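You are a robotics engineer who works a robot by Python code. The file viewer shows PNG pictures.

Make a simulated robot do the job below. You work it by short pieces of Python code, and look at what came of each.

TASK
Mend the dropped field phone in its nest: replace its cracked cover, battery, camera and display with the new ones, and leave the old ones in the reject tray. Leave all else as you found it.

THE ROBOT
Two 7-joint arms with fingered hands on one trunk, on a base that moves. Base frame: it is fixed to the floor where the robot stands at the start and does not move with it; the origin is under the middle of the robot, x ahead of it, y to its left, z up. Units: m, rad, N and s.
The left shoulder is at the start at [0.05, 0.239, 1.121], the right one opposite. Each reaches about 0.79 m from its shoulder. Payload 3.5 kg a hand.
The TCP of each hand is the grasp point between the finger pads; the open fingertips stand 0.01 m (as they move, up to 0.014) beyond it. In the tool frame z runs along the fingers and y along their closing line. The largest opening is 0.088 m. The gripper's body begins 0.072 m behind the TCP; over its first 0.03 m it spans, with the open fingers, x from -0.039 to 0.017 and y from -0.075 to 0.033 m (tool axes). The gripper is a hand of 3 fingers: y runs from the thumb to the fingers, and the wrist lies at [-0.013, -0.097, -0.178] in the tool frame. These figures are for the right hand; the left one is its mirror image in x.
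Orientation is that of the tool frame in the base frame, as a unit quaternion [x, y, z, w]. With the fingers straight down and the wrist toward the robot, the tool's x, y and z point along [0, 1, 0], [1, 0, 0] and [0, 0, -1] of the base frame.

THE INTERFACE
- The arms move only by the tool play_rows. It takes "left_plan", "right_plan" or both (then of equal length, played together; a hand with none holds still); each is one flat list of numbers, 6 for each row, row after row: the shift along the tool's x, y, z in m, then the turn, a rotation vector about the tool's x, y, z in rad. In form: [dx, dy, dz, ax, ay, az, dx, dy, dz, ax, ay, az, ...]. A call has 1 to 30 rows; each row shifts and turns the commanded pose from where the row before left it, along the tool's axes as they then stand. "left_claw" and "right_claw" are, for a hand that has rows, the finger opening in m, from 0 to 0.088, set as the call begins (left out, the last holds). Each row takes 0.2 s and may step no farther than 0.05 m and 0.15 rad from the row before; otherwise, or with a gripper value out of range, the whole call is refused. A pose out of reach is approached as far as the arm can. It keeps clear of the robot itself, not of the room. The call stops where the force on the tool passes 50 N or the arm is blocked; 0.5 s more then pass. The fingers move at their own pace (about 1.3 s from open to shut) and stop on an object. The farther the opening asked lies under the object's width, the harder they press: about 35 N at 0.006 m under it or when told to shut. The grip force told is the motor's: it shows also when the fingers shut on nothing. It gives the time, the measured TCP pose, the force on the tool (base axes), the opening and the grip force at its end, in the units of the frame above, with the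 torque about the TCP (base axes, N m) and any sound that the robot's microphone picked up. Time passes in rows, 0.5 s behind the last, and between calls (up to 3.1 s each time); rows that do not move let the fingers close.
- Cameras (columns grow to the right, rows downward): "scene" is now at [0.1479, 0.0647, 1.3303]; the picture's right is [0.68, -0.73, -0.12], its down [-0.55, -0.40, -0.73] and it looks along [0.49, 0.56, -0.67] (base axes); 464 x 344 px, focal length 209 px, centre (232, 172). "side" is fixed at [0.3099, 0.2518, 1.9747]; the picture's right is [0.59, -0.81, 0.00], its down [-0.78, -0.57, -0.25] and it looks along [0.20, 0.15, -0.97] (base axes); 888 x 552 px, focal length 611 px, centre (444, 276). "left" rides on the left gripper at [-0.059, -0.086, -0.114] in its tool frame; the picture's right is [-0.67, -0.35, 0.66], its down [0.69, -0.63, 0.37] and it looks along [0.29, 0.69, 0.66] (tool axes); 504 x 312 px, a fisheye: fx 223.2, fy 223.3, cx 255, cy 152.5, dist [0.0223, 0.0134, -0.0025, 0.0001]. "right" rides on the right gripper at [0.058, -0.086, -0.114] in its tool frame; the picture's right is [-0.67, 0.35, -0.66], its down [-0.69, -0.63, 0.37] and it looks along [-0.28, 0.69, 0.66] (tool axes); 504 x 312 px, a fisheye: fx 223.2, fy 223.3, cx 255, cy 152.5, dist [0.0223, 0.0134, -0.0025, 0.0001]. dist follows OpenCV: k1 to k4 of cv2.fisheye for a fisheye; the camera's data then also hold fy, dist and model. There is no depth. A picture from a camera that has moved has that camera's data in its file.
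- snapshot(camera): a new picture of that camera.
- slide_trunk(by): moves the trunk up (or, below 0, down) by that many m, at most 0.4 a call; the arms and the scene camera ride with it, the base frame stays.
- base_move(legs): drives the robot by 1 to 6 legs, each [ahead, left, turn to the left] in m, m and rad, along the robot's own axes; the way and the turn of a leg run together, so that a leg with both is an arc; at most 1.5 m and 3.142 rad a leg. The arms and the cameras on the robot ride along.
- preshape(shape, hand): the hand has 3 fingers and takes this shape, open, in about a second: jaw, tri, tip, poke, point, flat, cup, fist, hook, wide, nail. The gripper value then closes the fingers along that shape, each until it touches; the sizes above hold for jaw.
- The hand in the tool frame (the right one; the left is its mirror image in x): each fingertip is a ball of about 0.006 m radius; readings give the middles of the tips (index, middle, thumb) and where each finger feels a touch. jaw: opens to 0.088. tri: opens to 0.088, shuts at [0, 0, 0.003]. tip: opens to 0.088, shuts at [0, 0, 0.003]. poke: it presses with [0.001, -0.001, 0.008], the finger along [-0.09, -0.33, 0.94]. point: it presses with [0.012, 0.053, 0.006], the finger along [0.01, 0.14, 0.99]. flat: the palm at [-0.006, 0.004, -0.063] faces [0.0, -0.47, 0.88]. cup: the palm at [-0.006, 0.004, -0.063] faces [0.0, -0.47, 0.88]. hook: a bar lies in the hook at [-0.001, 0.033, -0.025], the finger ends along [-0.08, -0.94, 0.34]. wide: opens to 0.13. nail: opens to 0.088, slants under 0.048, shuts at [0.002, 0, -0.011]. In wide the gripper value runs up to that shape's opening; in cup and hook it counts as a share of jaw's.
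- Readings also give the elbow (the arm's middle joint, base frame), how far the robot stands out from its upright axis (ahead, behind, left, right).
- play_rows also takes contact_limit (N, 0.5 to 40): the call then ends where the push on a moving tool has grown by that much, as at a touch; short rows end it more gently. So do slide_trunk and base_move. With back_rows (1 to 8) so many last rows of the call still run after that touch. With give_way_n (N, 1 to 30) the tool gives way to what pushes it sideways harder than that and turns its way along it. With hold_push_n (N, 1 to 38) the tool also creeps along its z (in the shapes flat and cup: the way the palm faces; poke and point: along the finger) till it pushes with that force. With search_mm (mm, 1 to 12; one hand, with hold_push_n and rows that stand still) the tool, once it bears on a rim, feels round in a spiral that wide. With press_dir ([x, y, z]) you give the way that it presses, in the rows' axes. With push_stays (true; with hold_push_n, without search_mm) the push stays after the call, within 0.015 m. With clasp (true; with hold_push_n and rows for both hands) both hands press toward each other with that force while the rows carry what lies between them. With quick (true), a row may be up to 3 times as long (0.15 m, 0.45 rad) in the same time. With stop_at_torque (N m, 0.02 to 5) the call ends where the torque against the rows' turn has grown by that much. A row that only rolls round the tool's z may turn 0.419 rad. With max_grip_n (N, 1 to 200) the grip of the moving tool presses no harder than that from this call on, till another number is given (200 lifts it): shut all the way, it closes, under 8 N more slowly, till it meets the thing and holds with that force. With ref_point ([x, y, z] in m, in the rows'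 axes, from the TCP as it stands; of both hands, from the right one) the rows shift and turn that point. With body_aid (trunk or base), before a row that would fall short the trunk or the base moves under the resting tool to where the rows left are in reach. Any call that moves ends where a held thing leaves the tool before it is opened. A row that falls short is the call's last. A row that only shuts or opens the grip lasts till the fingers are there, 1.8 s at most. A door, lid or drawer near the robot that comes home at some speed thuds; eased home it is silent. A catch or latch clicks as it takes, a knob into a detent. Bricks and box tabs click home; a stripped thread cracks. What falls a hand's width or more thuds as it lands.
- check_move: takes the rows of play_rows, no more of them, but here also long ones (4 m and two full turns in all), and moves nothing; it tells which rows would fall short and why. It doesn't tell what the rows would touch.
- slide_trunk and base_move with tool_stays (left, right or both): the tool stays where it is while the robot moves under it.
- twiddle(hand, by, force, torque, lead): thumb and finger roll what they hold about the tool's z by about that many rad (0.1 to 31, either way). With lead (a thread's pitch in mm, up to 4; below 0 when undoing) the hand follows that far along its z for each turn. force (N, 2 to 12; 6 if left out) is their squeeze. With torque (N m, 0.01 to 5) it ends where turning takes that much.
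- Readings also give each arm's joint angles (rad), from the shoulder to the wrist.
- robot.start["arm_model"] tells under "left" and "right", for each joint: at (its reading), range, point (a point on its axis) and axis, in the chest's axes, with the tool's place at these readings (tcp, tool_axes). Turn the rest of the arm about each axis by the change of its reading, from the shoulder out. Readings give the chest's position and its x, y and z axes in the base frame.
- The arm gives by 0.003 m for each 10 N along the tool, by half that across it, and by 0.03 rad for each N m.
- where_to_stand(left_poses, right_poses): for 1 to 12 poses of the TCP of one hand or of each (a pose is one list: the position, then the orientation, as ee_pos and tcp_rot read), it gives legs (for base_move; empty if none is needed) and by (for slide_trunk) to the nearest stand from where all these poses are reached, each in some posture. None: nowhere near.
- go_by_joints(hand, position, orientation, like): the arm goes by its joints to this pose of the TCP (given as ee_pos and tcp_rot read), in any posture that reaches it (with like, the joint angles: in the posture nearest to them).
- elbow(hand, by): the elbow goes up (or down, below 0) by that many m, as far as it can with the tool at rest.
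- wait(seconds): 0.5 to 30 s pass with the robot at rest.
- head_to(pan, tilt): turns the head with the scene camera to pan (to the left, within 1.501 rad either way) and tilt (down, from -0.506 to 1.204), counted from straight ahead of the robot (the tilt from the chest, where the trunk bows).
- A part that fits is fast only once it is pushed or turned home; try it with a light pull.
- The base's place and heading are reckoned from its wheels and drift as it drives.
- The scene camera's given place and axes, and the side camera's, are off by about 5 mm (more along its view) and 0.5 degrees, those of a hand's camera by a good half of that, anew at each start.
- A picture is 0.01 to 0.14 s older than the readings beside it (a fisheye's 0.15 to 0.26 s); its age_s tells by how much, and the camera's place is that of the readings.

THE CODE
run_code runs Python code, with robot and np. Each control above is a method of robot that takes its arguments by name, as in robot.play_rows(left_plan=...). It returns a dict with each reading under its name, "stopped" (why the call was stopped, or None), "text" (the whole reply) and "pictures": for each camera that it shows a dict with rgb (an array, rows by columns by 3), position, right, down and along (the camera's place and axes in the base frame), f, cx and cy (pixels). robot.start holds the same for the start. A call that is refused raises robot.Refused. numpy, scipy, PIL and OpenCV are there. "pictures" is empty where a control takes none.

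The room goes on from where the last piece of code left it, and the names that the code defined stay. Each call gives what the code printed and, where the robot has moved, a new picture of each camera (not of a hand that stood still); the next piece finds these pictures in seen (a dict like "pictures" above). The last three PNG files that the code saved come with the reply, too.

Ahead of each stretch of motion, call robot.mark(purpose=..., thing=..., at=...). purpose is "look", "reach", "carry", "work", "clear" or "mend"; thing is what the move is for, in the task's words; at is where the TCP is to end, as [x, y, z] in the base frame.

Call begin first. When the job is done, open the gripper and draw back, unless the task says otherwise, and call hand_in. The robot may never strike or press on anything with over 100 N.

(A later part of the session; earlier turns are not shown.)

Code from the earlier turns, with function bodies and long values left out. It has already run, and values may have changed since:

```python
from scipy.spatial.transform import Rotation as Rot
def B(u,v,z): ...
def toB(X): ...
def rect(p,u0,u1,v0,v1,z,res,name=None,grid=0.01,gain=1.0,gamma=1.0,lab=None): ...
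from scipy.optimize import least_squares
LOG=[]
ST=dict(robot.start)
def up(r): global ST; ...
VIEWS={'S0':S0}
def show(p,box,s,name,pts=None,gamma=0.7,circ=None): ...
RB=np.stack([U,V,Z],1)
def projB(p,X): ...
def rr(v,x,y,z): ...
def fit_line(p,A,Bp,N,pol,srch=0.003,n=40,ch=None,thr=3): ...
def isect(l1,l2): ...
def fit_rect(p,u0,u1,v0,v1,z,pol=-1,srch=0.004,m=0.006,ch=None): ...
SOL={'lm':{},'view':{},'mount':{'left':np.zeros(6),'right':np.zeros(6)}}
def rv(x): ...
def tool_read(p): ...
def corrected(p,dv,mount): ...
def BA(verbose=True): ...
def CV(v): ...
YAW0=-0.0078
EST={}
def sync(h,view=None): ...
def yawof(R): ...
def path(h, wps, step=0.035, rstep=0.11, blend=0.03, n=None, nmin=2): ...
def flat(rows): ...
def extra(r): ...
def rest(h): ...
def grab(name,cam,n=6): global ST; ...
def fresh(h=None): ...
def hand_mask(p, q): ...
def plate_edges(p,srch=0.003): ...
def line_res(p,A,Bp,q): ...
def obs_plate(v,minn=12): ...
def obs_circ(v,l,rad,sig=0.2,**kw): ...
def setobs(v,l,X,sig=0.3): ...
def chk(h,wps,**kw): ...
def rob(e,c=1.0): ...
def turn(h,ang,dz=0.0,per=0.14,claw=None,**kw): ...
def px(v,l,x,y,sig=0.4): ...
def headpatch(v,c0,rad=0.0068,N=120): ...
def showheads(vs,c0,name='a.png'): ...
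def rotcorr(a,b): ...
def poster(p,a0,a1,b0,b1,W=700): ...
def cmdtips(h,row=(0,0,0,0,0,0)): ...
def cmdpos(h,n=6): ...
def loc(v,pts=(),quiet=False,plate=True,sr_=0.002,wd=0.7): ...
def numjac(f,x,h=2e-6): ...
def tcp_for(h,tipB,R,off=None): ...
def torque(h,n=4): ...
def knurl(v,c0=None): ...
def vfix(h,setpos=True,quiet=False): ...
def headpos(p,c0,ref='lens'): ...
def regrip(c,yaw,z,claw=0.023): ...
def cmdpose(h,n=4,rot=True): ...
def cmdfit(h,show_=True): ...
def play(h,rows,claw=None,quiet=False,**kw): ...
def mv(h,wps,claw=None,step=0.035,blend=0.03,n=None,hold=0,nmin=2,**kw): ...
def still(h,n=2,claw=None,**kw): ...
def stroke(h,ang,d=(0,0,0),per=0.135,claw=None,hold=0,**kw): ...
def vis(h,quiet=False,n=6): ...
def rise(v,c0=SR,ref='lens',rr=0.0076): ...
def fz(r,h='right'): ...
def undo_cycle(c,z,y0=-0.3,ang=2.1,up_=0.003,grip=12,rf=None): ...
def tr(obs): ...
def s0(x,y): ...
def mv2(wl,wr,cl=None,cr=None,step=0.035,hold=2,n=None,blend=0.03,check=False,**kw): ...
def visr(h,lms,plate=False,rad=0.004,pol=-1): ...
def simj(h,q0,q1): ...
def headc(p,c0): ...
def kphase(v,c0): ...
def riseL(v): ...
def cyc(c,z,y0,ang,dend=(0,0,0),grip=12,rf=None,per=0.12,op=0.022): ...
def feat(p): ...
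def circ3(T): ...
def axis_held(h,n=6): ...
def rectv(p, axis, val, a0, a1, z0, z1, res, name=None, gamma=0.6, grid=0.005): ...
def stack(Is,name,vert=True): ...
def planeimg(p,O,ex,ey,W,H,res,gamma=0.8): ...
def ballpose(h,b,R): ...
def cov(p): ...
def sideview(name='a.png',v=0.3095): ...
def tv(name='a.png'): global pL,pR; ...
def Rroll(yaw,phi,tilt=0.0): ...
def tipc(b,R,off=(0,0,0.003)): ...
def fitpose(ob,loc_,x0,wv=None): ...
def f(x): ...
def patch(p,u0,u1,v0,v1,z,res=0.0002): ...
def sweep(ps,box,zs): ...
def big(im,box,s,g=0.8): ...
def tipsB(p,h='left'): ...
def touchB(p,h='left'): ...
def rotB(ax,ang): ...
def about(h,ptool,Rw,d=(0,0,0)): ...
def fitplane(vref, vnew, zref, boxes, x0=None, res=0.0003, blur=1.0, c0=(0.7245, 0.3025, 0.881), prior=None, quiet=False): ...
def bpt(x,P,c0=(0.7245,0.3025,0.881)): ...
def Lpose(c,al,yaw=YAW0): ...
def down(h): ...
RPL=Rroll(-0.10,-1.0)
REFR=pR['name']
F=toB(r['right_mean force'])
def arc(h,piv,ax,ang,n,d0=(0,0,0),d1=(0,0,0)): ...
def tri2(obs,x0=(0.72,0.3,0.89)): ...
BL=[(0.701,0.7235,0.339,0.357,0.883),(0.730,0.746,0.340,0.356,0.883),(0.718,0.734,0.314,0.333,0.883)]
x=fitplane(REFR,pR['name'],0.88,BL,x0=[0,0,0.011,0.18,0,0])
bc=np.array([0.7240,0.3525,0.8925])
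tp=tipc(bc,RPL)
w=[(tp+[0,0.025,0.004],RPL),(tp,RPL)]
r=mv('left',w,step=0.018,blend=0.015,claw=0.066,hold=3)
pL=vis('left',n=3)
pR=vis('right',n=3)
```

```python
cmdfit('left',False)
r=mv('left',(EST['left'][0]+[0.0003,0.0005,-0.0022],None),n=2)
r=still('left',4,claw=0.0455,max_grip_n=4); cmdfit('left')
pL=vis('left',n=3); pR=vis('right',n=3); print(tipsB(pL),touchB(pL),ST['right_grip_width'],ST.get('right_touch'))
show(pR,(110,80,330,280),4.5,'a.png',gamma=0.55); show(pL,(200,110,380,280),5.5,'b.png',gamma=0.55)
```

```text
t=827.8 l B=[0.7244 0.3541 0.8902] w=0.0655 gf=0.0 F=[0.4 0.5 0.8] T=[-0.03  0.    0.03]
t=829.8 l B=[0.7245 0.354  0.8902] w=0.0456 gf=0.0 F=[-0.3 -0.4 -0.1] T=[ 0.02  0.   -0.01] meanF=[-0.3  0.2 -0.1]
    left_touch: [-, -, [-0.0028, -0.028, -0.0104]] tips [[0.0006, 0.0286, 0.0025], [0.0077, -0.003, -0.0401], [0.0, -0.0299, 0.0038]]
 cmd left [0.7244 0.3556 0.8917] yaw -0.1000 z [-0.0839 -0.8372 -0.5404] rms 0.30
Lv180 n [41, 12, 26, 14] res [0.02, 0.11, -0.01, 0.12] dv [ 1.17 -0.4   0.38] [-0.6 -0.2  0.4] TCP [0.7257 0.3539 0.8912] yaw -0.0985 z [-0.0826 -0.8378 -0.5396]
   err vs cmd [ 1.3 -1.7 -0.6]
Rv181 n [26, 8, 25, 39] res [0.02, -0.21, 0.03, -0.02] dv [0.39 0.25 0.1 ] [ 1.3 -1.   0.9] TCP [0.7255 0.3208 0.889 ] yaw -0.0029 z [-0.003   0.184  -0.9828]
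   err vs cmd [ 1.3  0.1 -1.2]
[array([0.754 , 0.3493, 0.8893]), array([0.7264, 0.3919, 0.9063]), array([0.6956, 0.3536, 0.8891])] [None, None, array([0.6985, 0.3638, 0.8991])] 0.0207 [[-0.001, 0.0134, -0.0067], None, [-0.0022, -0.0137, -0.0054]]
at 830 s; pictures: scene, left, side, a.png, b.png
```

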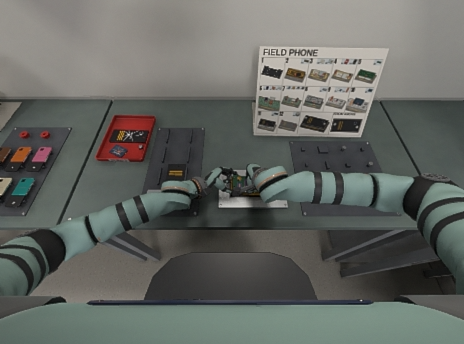

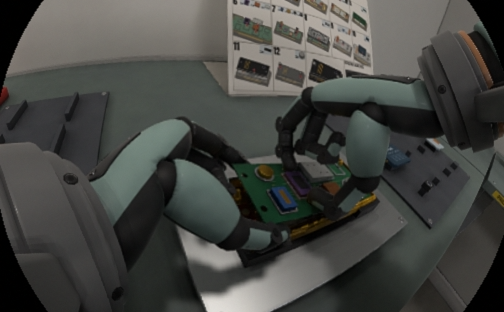

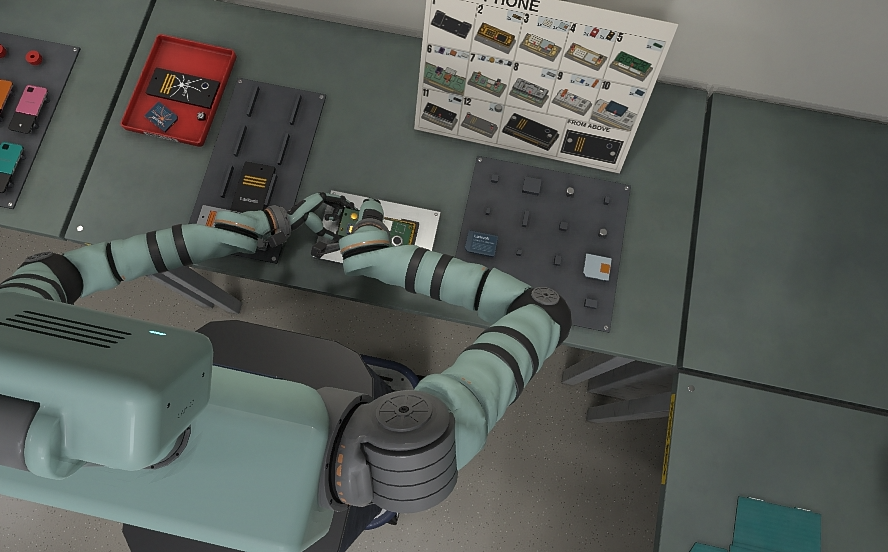

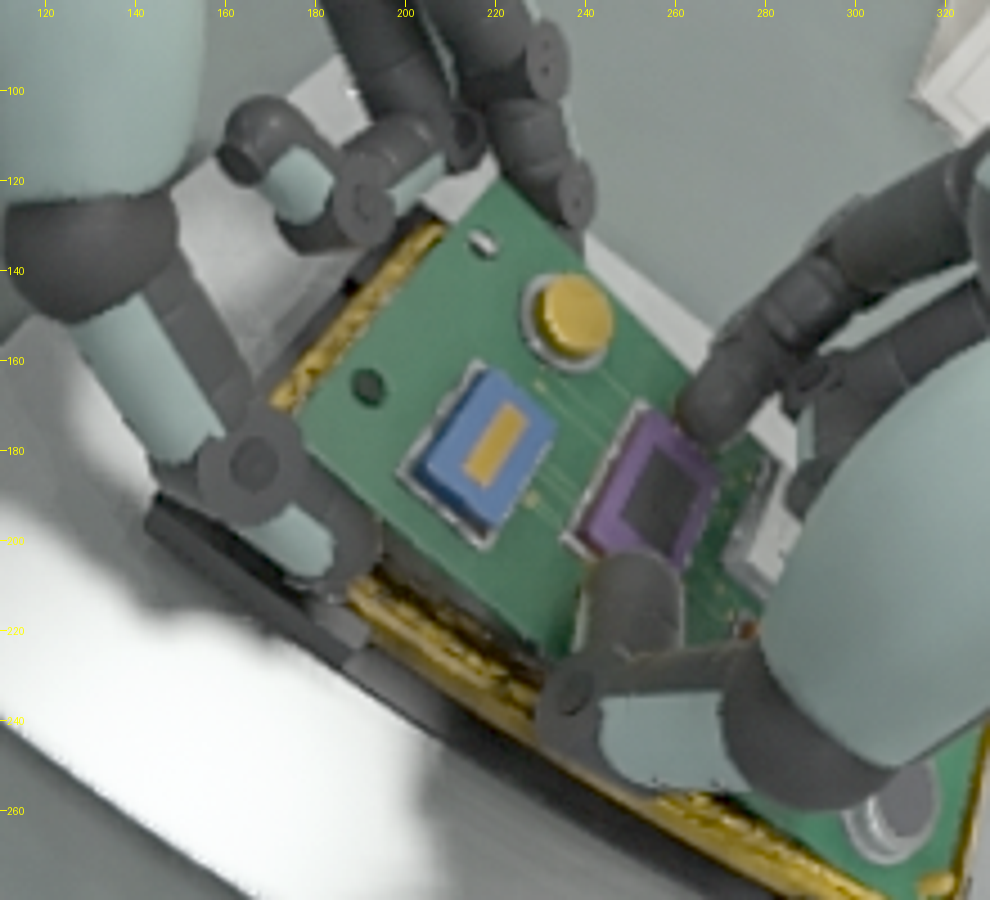

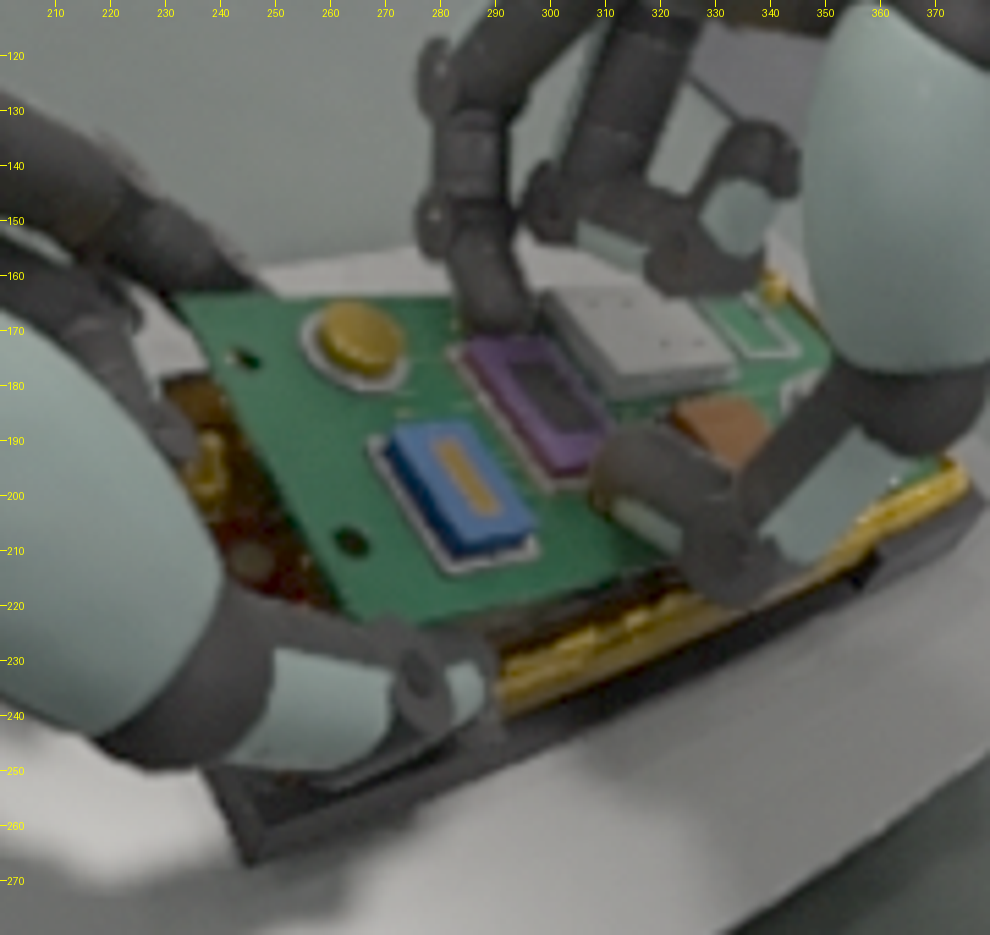

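```python
r=mv('left',(EST['left'][0]+[0,0,0.0022],None),n=2)
cmdfit('right',False)
robot.mark(purpose='reach',thing='circuit board, by its edges',at=list(map(float,B(0.7248,0.305,0.892))))
r=mv('right',(EST['right'][0]+[0,0,0.001],None),n=1,hold=1,claw=0.033); cmdfit('right',False)
RJ=Rroll(YAW0,0.18)
r=mv('right',[(EST['right'][0]+[0,-0.003,0.012],None),((0.7243,0.300,0.917),RJ)],n=4,blend=0.01)
r=up(robot.preshape(shape='jaw',hand='right')); cmdfit('right')
pL=vis('left'); pR=vis('right'); print(tipsB(pL),touchB(pL),tipsB(pR,'right'))
show(pR,(110,80,330,280),4.5,'a.png',gamma=0.55); show(pL,(200,110,400,280),5,'b.png',gamma=0.55)
```

```text
t=830.5 l B=[0.7238 0.3551 0.8926] w=0.0465 gf=0.0 F=[ 0.1  0.9 -0.2] T=[-0.01  0.01  0.03]
    left_touch: [[-0.0038, 0.027, -0.0027], -, [-0.0028, -0.0272, -0.0079]] tips [[0.0006, 0.0286, 0.0025], [0.0077, -0.003, -0.0401], [0.0, -0.0299, 0.0038]]
t=831.4 r B=[0.7259 0.3207 0.89  ] w=0.0276 gf=0.0 F=[ 0.1 -0.3  0.7] T=[ 0.01 -0.    0.03]
    right_touch: [[0.0041, 0.0174, -0.004], -, -] tips [[0.0012, 0.02, -0.01], [-0.0069, -0.0023, -0.0493], [0.0005, -0.0219, -0.011]]
t=832.6 r B=[0.7239 0.2999 0.9176] w=0.0343 gf=0.1 F=[-0.2  0.5 -0.8] T=[-0.01  0.02  0.  ]
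 cmd right [0.7243 0.3    0.9169] yaw -0.0079 z [ 0.0016  0.1789 -0.9839] rms 0.38
Lv182 n [40, 26, 42, 14] res [-0.01, 0.03, 0.01, 0.14] dv [ 0.93 -0.32  0.41] [-0.4  0.3  1.5] TCP [0.7256 0.3538 0.8936] yaw -0.0981 z [-0.0826 -0.8383 -0.539 ]
   err vs cmd [ 1.2 -1.7 -0.4]
Rv183 n [33, 16, 18, 40] res [0.04, -0.05, 0.07, -0.04] dv [ 0.58  0.29 -1.17] [ 0.6 -0.1  0.6] TCP [0.7246 0.3012 0.9165] yaw -0.0039 z [-0.0034  0.1837 -0.983 ]
   err vs cmd [ 0.3  1.2 -0.4]
[array([0.7539, 0.3493, 0.8917]), array([0.7263, 0.3919, 0.9087]), array([0.6957, 0.3555, 0.8925])] [] [array([0.7734, 0.3059, 0.9151]), array([0.7694, 0.2929, 0.9105]), array([0.6761, 0.3028, 0.9149])]
at 834 s; pictures: scene, right, side, a.png, b.png
```

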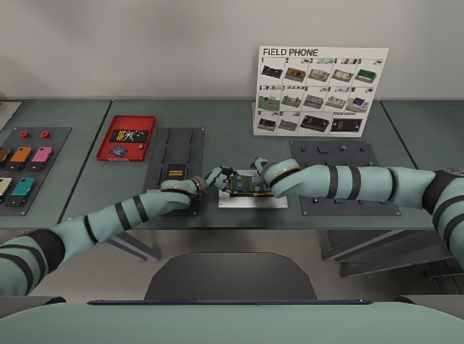

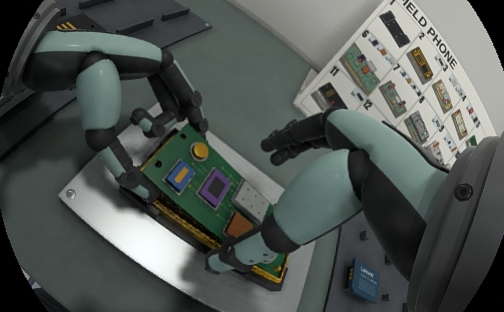

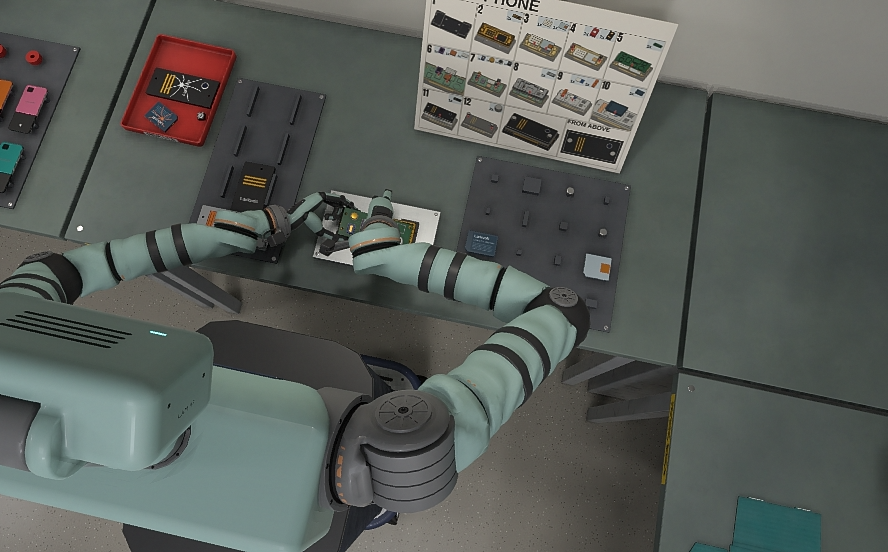

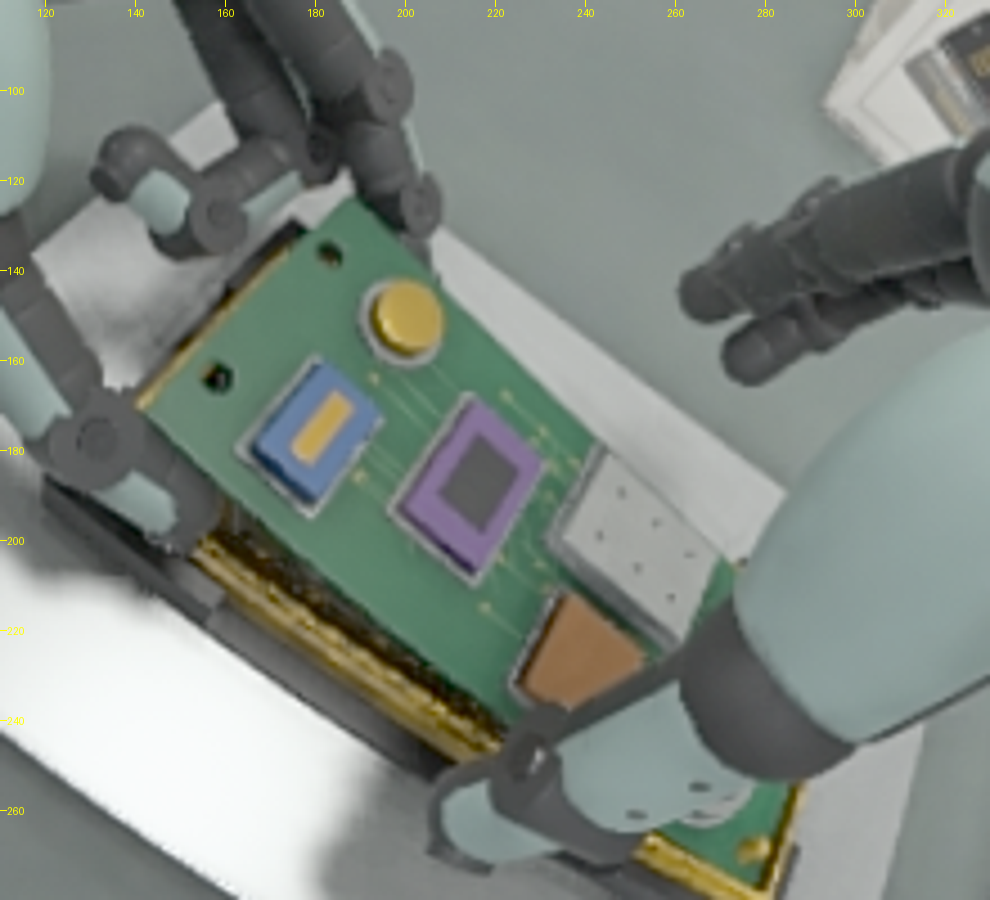

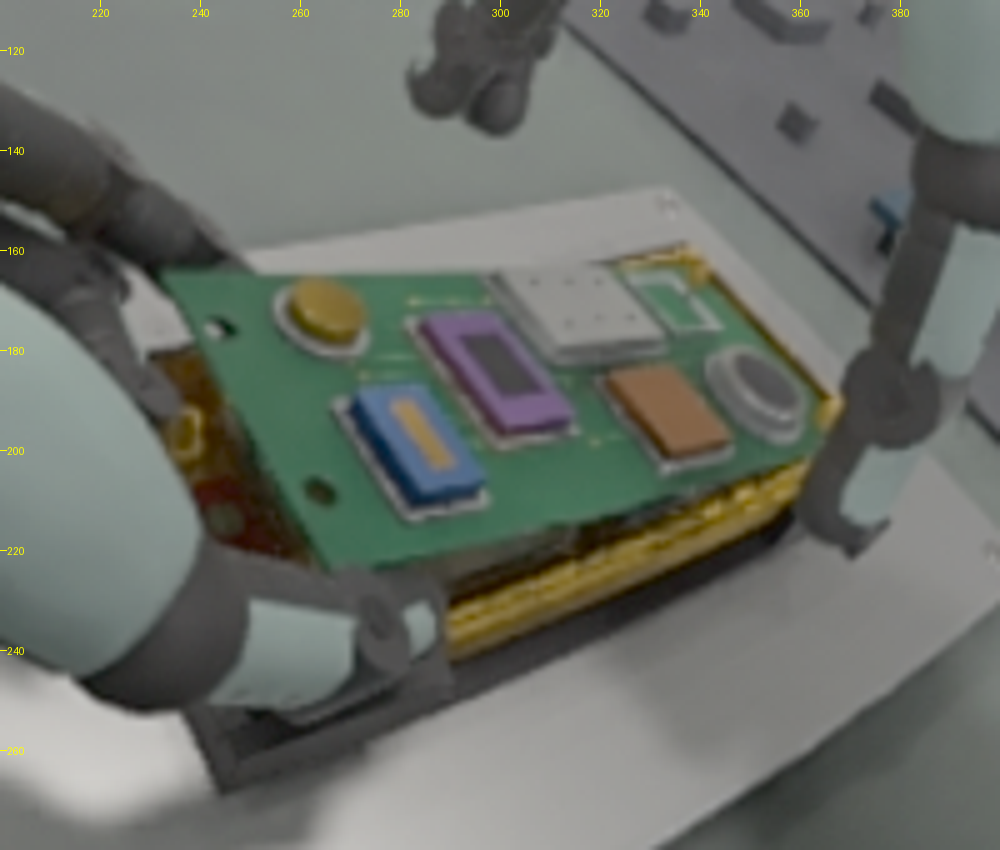

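```python
import inspect
pl=vis('left'); pr=vis('right')
show(pl,(0,0,504,312),2.4,'a.png',gamma=0.7)
show(pr,(0,0,504,312),2.4,'b.png',gamma=0.7)
grab('Sx','side',4); SOL['view']['Sx']=SOL['view']['S0']; ps=CV('Sx')
show(ps,(300,100,888,500),2,'c.png',gamma=0.8)
print(EST['left'][0],EST['right'][0]); print(tipsB(pl,'left')); print(tipsB(pr,'right'))
```

```text
Lv184 n [40, 26, 42, 14] res [0.02, 0.01, -0.01, 0.14] dv [ 0.94 -0.37  0.39] [-0.4  0.5  1.4] TCP [0.7256 0.3538 0.8935] yaw -0.0981 z [-0.0827 -0.8383 -0.539 ]
   err vs cmd [ 1.2 -1.8 -0.4]
Rv185 n [33, 16, 18, 40] res [0.04, -0.07, 0.07, -0.04] dv [ 0.58  0.33 -1.19] [ 0.3 -0.   0.6] TCP [0.7246 0.3012 0.9165] yaw -0.0039 z [-0.0034  0.1835 -0.983 ]
   err vs cmd [ 0.3  1.3 -0.4]
[0.7244 0.3556 0.8939] [0.7243 0.3    0.9169]
[array([0.7539, 0.3492, 0.8917]), array([0.7264, 0.3918, 0.9087]), array([0.6957, 0.3554, 0.8925])]
[array([0.7734, 0.3059, 0.9151]), array([0.7694, 0.293 , 0.9105]), array([0.6761, 0.3028, 0.9149])]
at 834 s; pictures: a.png, b.png, c.png
```

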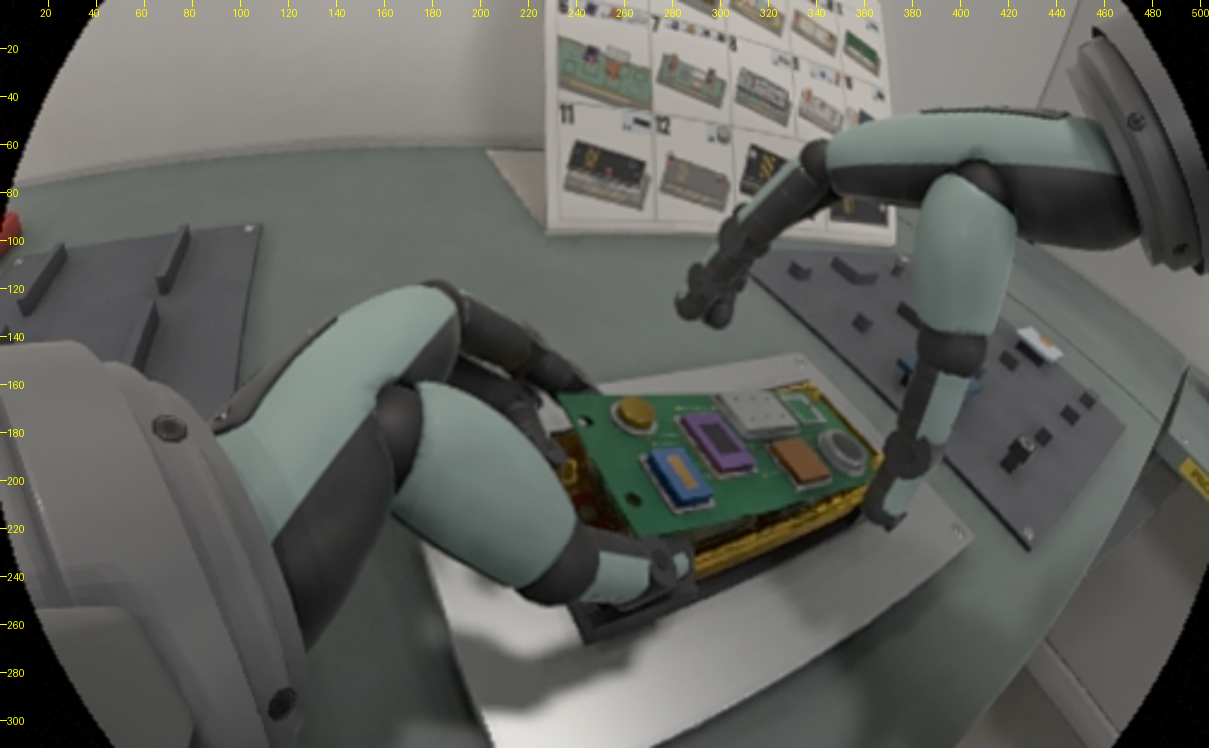

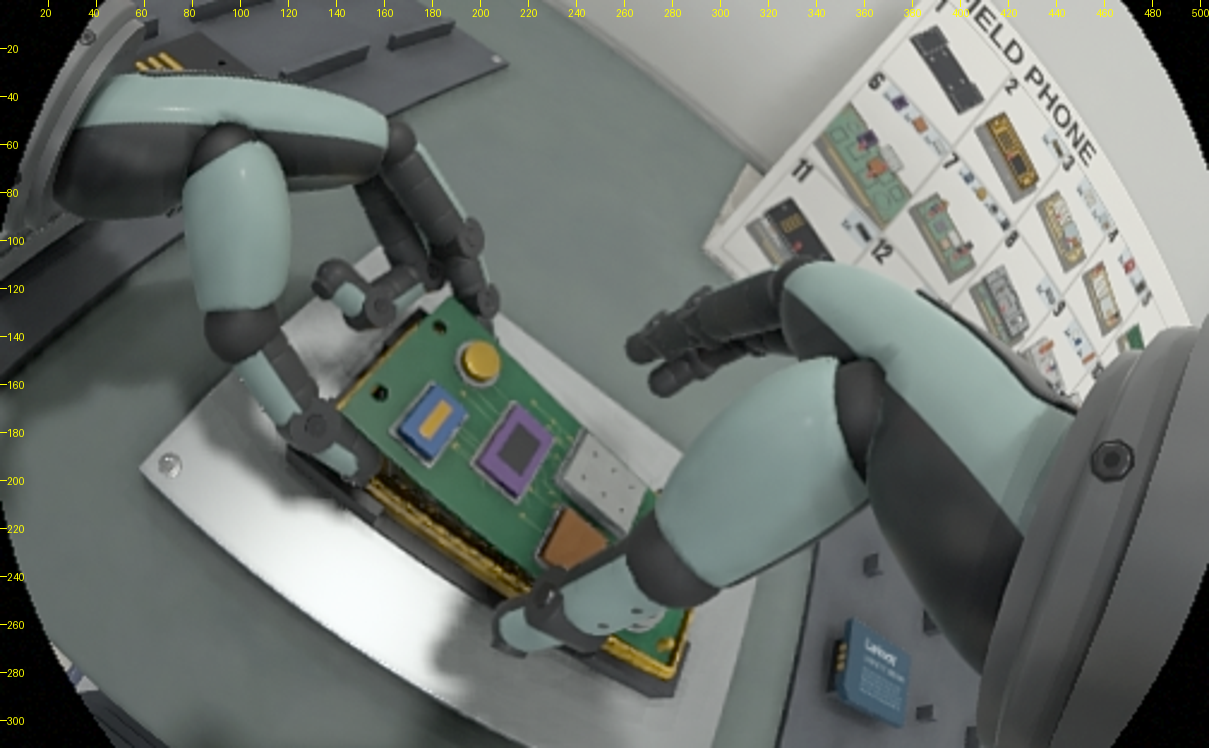

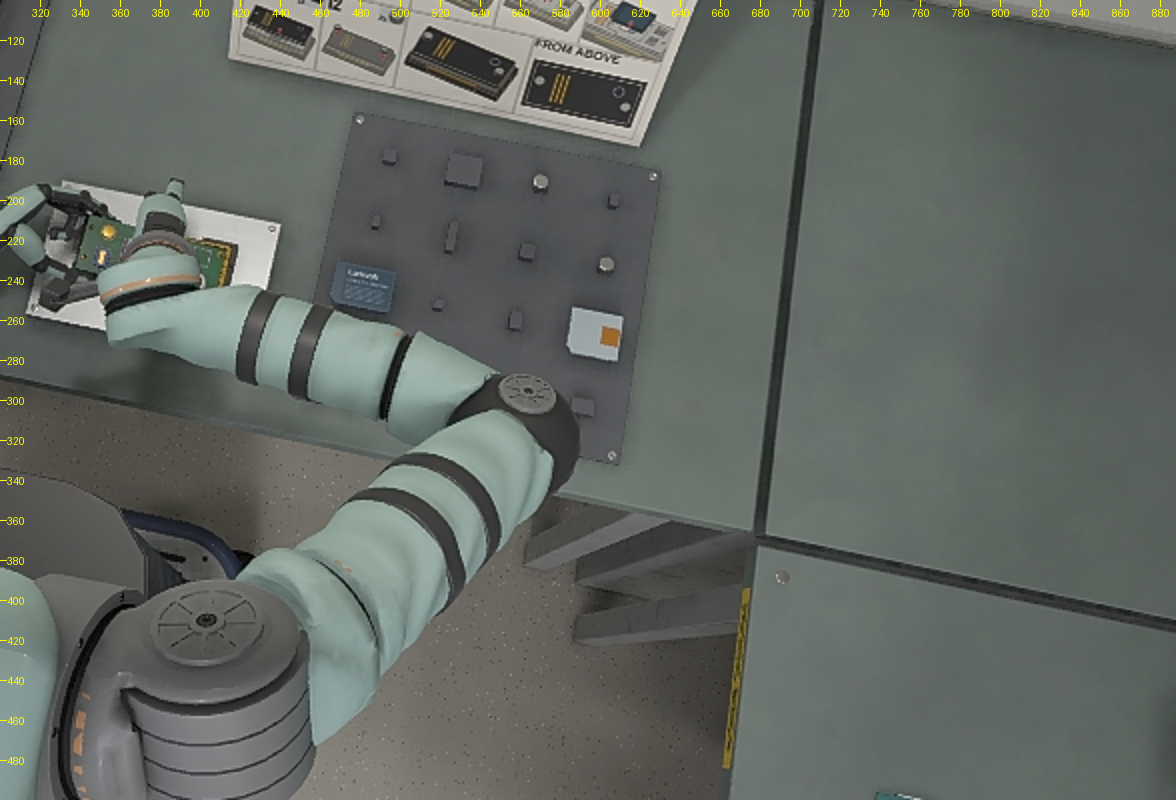

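```python
show(pl,(220,150,380,260),7,'a.png',gamma=0.6)
show(pr,(120,110,300,290),6,'b.png',gamma=0.6)
print(tri2([(pl,(263.4,208)),(pr,(158.3,163.8))]),tri2([(pl,(244.2,175)),(pr,(183.3,136.3))]))
```

```text
(array([0.7101, 0.3617, 0.9024]), array([ 0.1,  0.2,  0.1, -0.2])) (array([0.7398, 0.3616, 0.9029]), array([ 0. ,  0.1,  0.1, -0.1]))
at 834 s; pictures: a.png, b.png
```

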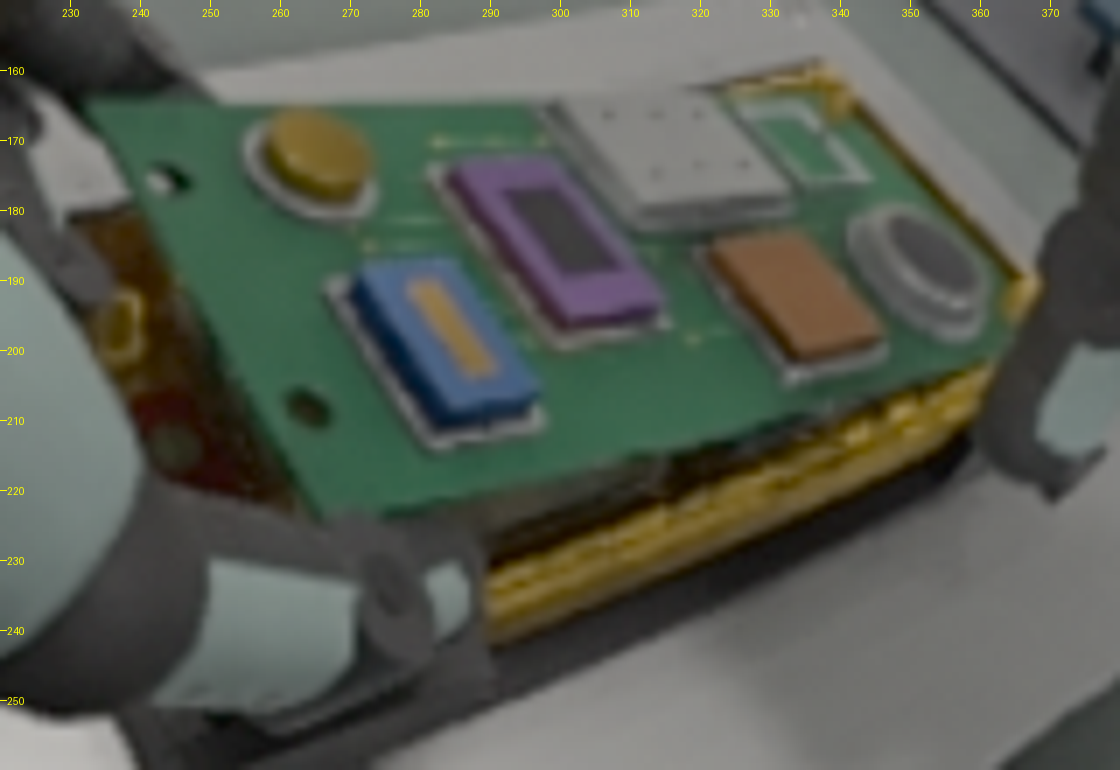

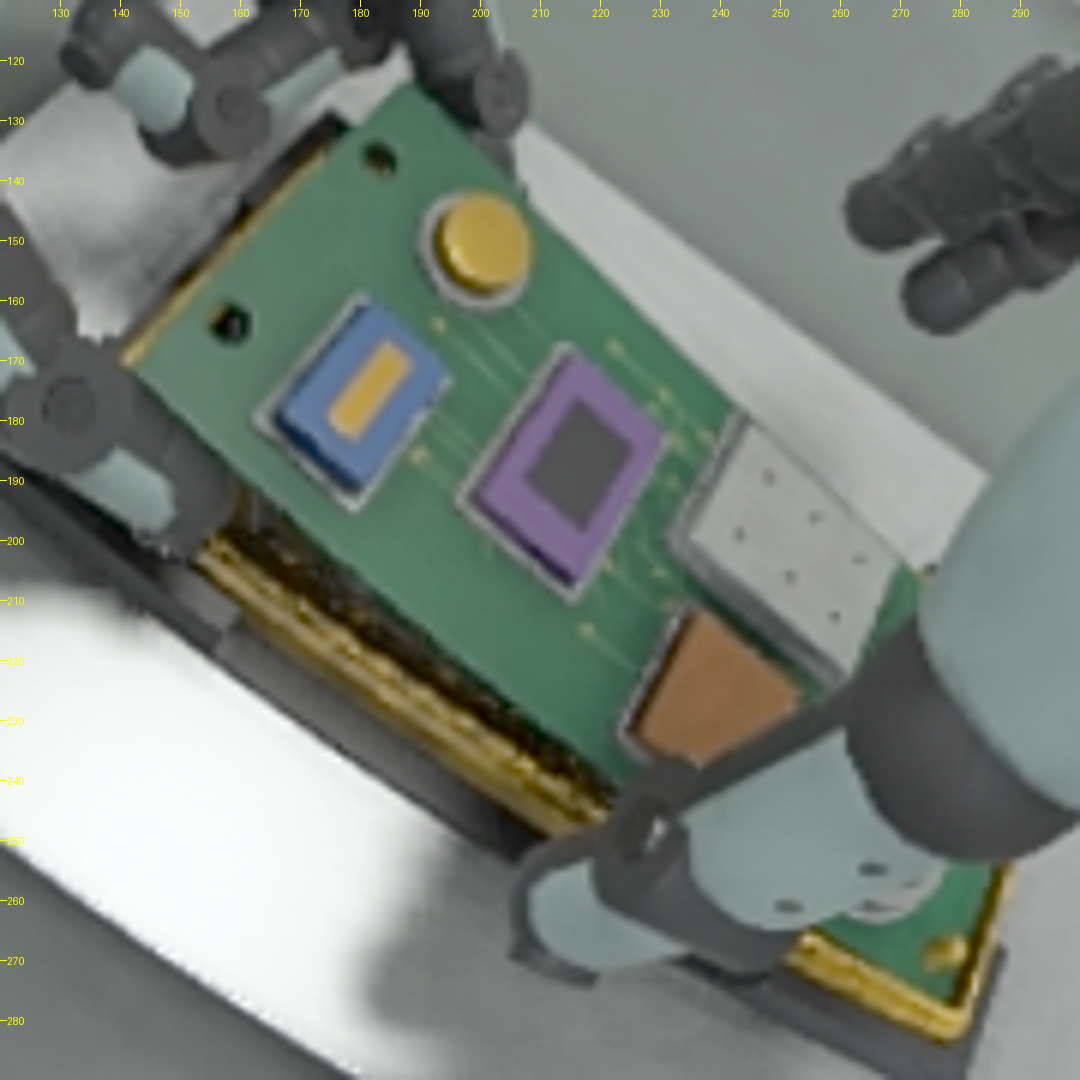

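```python
print(len(LOG), type(LOG[0]))
r=LOG[-1]
print([k for k in r.keys()] if isinstance(r,dict) else r)
seenw=[]
for r in LOG:
    if not isinstance(r,dict): continue
    for h in ('left','right'):
        if h+'_fingertips' in r:
            t=np.array(r[h+'_fingertips']); w=r[h+'_grip_width']
            if abs(t[0,1]-t[1,1])<0.006 and 0.045<w<0.075 and t[0,2]>-0.003:
                key=(h,round(w,3))
                if key not in seenw:
                    seenw.append(key); print(h,round(r['time_s']),round(w,4),round(r[h+'_gripper_force'],1),np.round(t*1e3,1).tolist())
```

```text
349 <class 'dict'>
['stopped', 'text', 'time_s', 'left_ee_pos', 'left_tcp_rot', 'left_wrist_force', 'left_ft_torque', 'left_grip_width', 'left_gripper_force', 'left_shape', 'left_fingertips', 'left_joint angles', 'left_elbow', 'right_ee_pos', 'right_tcp_rot', 'right_wrist_force', 'right_ft_torque', 'right_grip_width', 'right_gripper_force', 'right_shape', 'right_fingertips', 'right_joint angles', 'right_elbow', 'trunk travel left (down, up)', 'robot x, y, heading', 'stands out', 'chest position', 'chest axes', 'head pan, tilt']
left 506 0.0697 0.0 [[-5.0, 38.5, 4.5], [9.1, 37.8, 3.9], [0.3, -34.2, 3.7]]
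left 507 0.0609 9.8 [[-5.6, 35.8, 3.5], [9.0, 35.7, 2.5], [0.0, -34.9, 3.1]]
left 508 0.0602 10.4 [[-5.6, 35.8, 3.5], [9.4, 35.0, 2.4], [-0.1, -34.5, 3.2]]
left 511 0.0589 10.3 [[-5.6, 35.8, 3.5], [9.4, 35.0, 2.4], [0.1, -34.1, 3.5]]
left 515 0.0584 10.4 [[-5.6, 35.8, 3.5], [8.8, 35.9, 2.1], [0.1, -34.1, 3.5]]
left 520 0.0467 0.5 [[-5.5, 31.4, 3.9], [9.2, 30.7, 3.6], [-0.3, -28.4, 2.4]]
left 525 0.0571 20.1 [[-5.2, 34.5, 4.1], [9.2, 35.2, 3.1], [0.4, -33.9, 3.2]]
left 527 0.0563 20.1 [[-3.8, 33.8, 2.7], [9.2, 35.2, 3.1], [0.7, -33.7, 3.6]]
left 530 0.054 22.7 [[-5.7, 33.8, 3.2], [10.1, 34.7, 2.7], [0.7, -33.7, 3.6]]
left 541 0.0729 0.1 [[-5.1, 42.0, 2.8], [8.2, 43.0, 3.3], [0.4, -43.3, 2.4]]
left 543 0.0716 0.1 [[-5.1, 42.0, 2.8], [9.3, 42.0, 2.9], [-0.1, -42.1, 2.8]]
left 655 0.0745 0.0 [[-5.2, 44.6, 3.5], [9.4, 44.1, 2.8], [0.4, -43.4, 1.2]]
left 660 0.0527 16.7 [[-4.8, 34.4, 3.8], [9.6, 36.1, 2.8], [-0.1, -33.1, 2.7]]
at 834 s; pictures: none, as the robot has not moved
```

```python
I=rect(ps,0.63,0.94,-0.18,0.17,0.874,0.0003,'a.png',grid=0.02,gamma=0.6)
grab('Cx','scene',4); 
print([k for k in VIEWS if not k.startswith(('Lv','Rv'))])
show(pl,(300,90,480,240),6,'b.png',gamma=0.5)
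```

```text
['S0', 'L0', 'R0', 'R1', 'L1', 'C1', 'R2', 'R3', 'R4', 'R5', 'R6', 'R7', 'R8', 'R9', 'Ra', 'Rb', 'Rc', 'Rd', 'Re', 'Rf', 'Rg', 'Rh', 'Ri', 'La', 'Rj', 'Rk', 'Rl', 'Lb', 'Rm', 'Rn', 'Ro', 'Lc', 'Rp', 'Rq', 'Ld', 'Rr', 'Rs', 'Rt', 'Ru', 'Le', 'Pa', 'Lf', 'Pb', 'Pc', 'Pd', 'H2a', 'H2b', 'H2c', 'S5', 'H2d', 'Rw', 'S6', 'Lt1', 'Lt2', 'Ln1', 'S7', 'Lt3', 'S8', 'Lb1', 'Lb2', 'Lb3', 'S9', 'Rb9', 'Lb4', 'Lb5', 'Lb6', 'Lb7', 'Lb8', 'Lb9', 'Lx1', 'Sx1', 'Cx1', 'Lx2', 'Sx2', 'Lm1', 'Sm1', 'Cm1', 'Sm2', 'Lm2', 'Lq1', 'Sp', 'Lt4', 'St4', 'Lt5', 'Sx', 'Cx']
at 834 s; pictures: a.png, b.png
```

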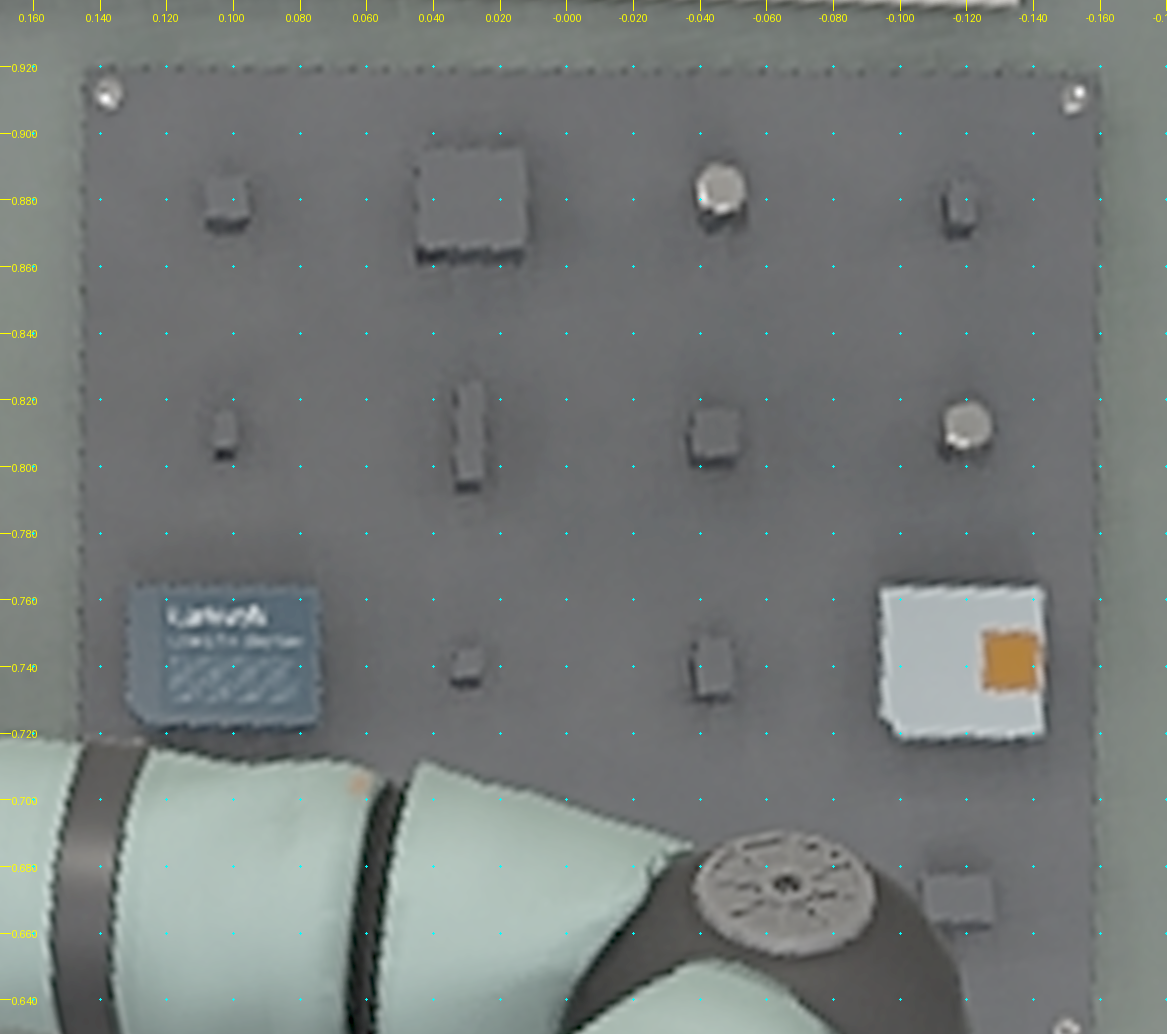

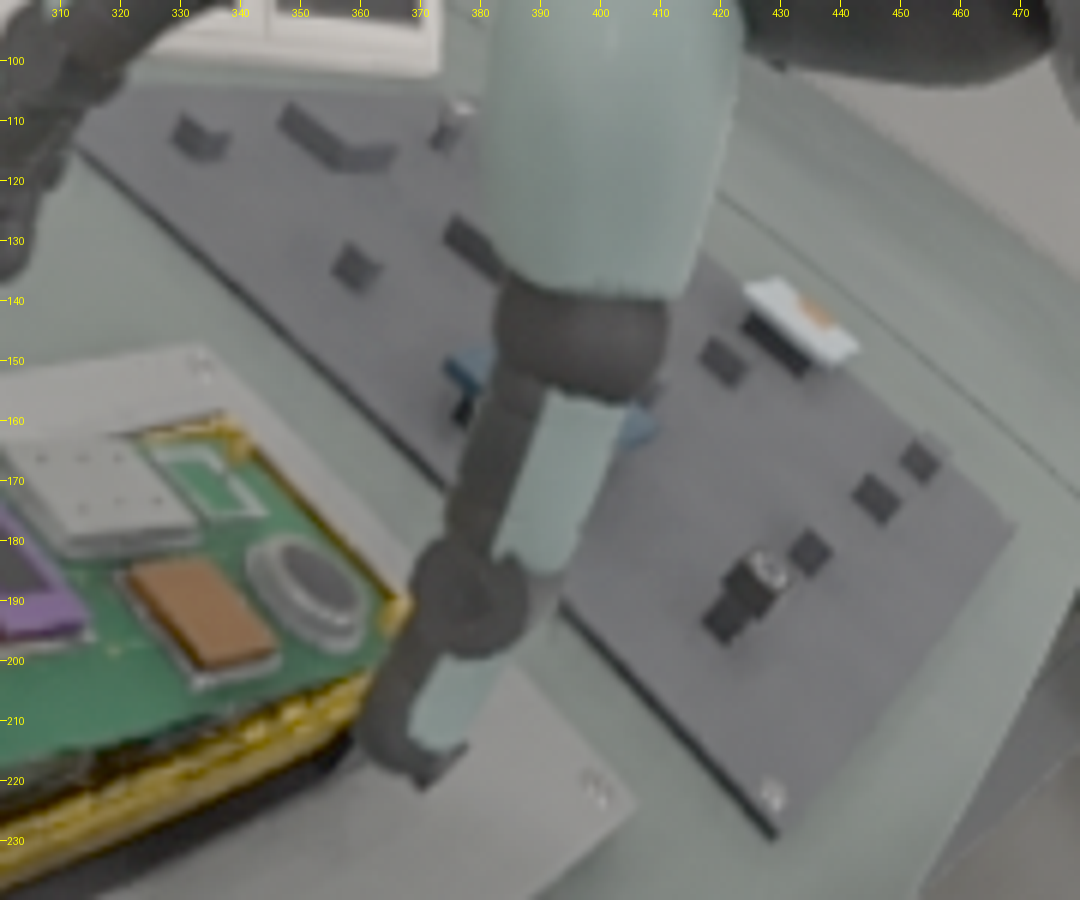

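```python
print(ST['left_gripper_force'],ST['left_grip_width'])
cmdfit('right')
tg=np.array([0.7246,0.3115,0.8940])
chk('right',[(tg,RJ)])
robot.mark(purpose='reach',thing='main board',at=list(map(float,B(*tg))))
mv('right',[((0.7246,0.308,0.908),RJ),(tg,RJ)],claw=0.071,step=0.005,blend=0.01,hold=3,contact_limit=4)
pr=vis('right'); pl=vis('left'); print(np.round(tipsB(pr,'right'),4))
show(pl,(200,120,400,270),6,'a.png',gamma=0.6)
show(pr,(100,80,340,290),5,'b.png',gamma=0.6)
```

```text
0.1 0.0448
 cmd right [0.7243 0.2999 0.917 ] yaw -0.0079 z [ 0.0017  0.1789 -0.9839] rms 0.28
every row is in reach
right fingertips at the last pose, as now bent (base frame): [[0.577, 0.606, 0.893], [0.583, 0.593, 0.889], [0.487, 0.561, 0.893]]
t=836.1 r B=[0.7255 0.3109 0.8945] w=0.0710 gf=0.0 F=[0.1 1.5 0. ] T=[-0.02 -0.02  0.01] meanF=[0.  0.  0.2]
Rv186 n [28, 17, 23, 43] res [0.01, -0.14, 0.03, 0.01] dv [ 0.69  0.47 -0.14] [ 0.9 -0.5 -0.2] TCP [0.7257 0.3112 0.8938] yaw -0.0035 z [-0.0027  0.1832 -0.983 ]
   err vs cmd [ 1.1 -0.3 -0.2]
Lv187 n [40, 19, 39, 14] res [-0.03, 0.04, -0.02, 0.23] dv [ 0.97 -0.45  0.28] [-0.4  0.5  1.1] TCP [0.7257 0.3538 0.8934] yaw -0.0983 z [-0.083  -0.8382 -0.5389]
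   err vs cmd [ 1.3 -1.7 -0.5]
[[0.7667 0.3166 0.8914]
 [0.768  0.3032 0.8888]
 [0.6837 0.3116 0.8917]]
at 836 s; pictures: scene, right, side, a.png, b.png
```

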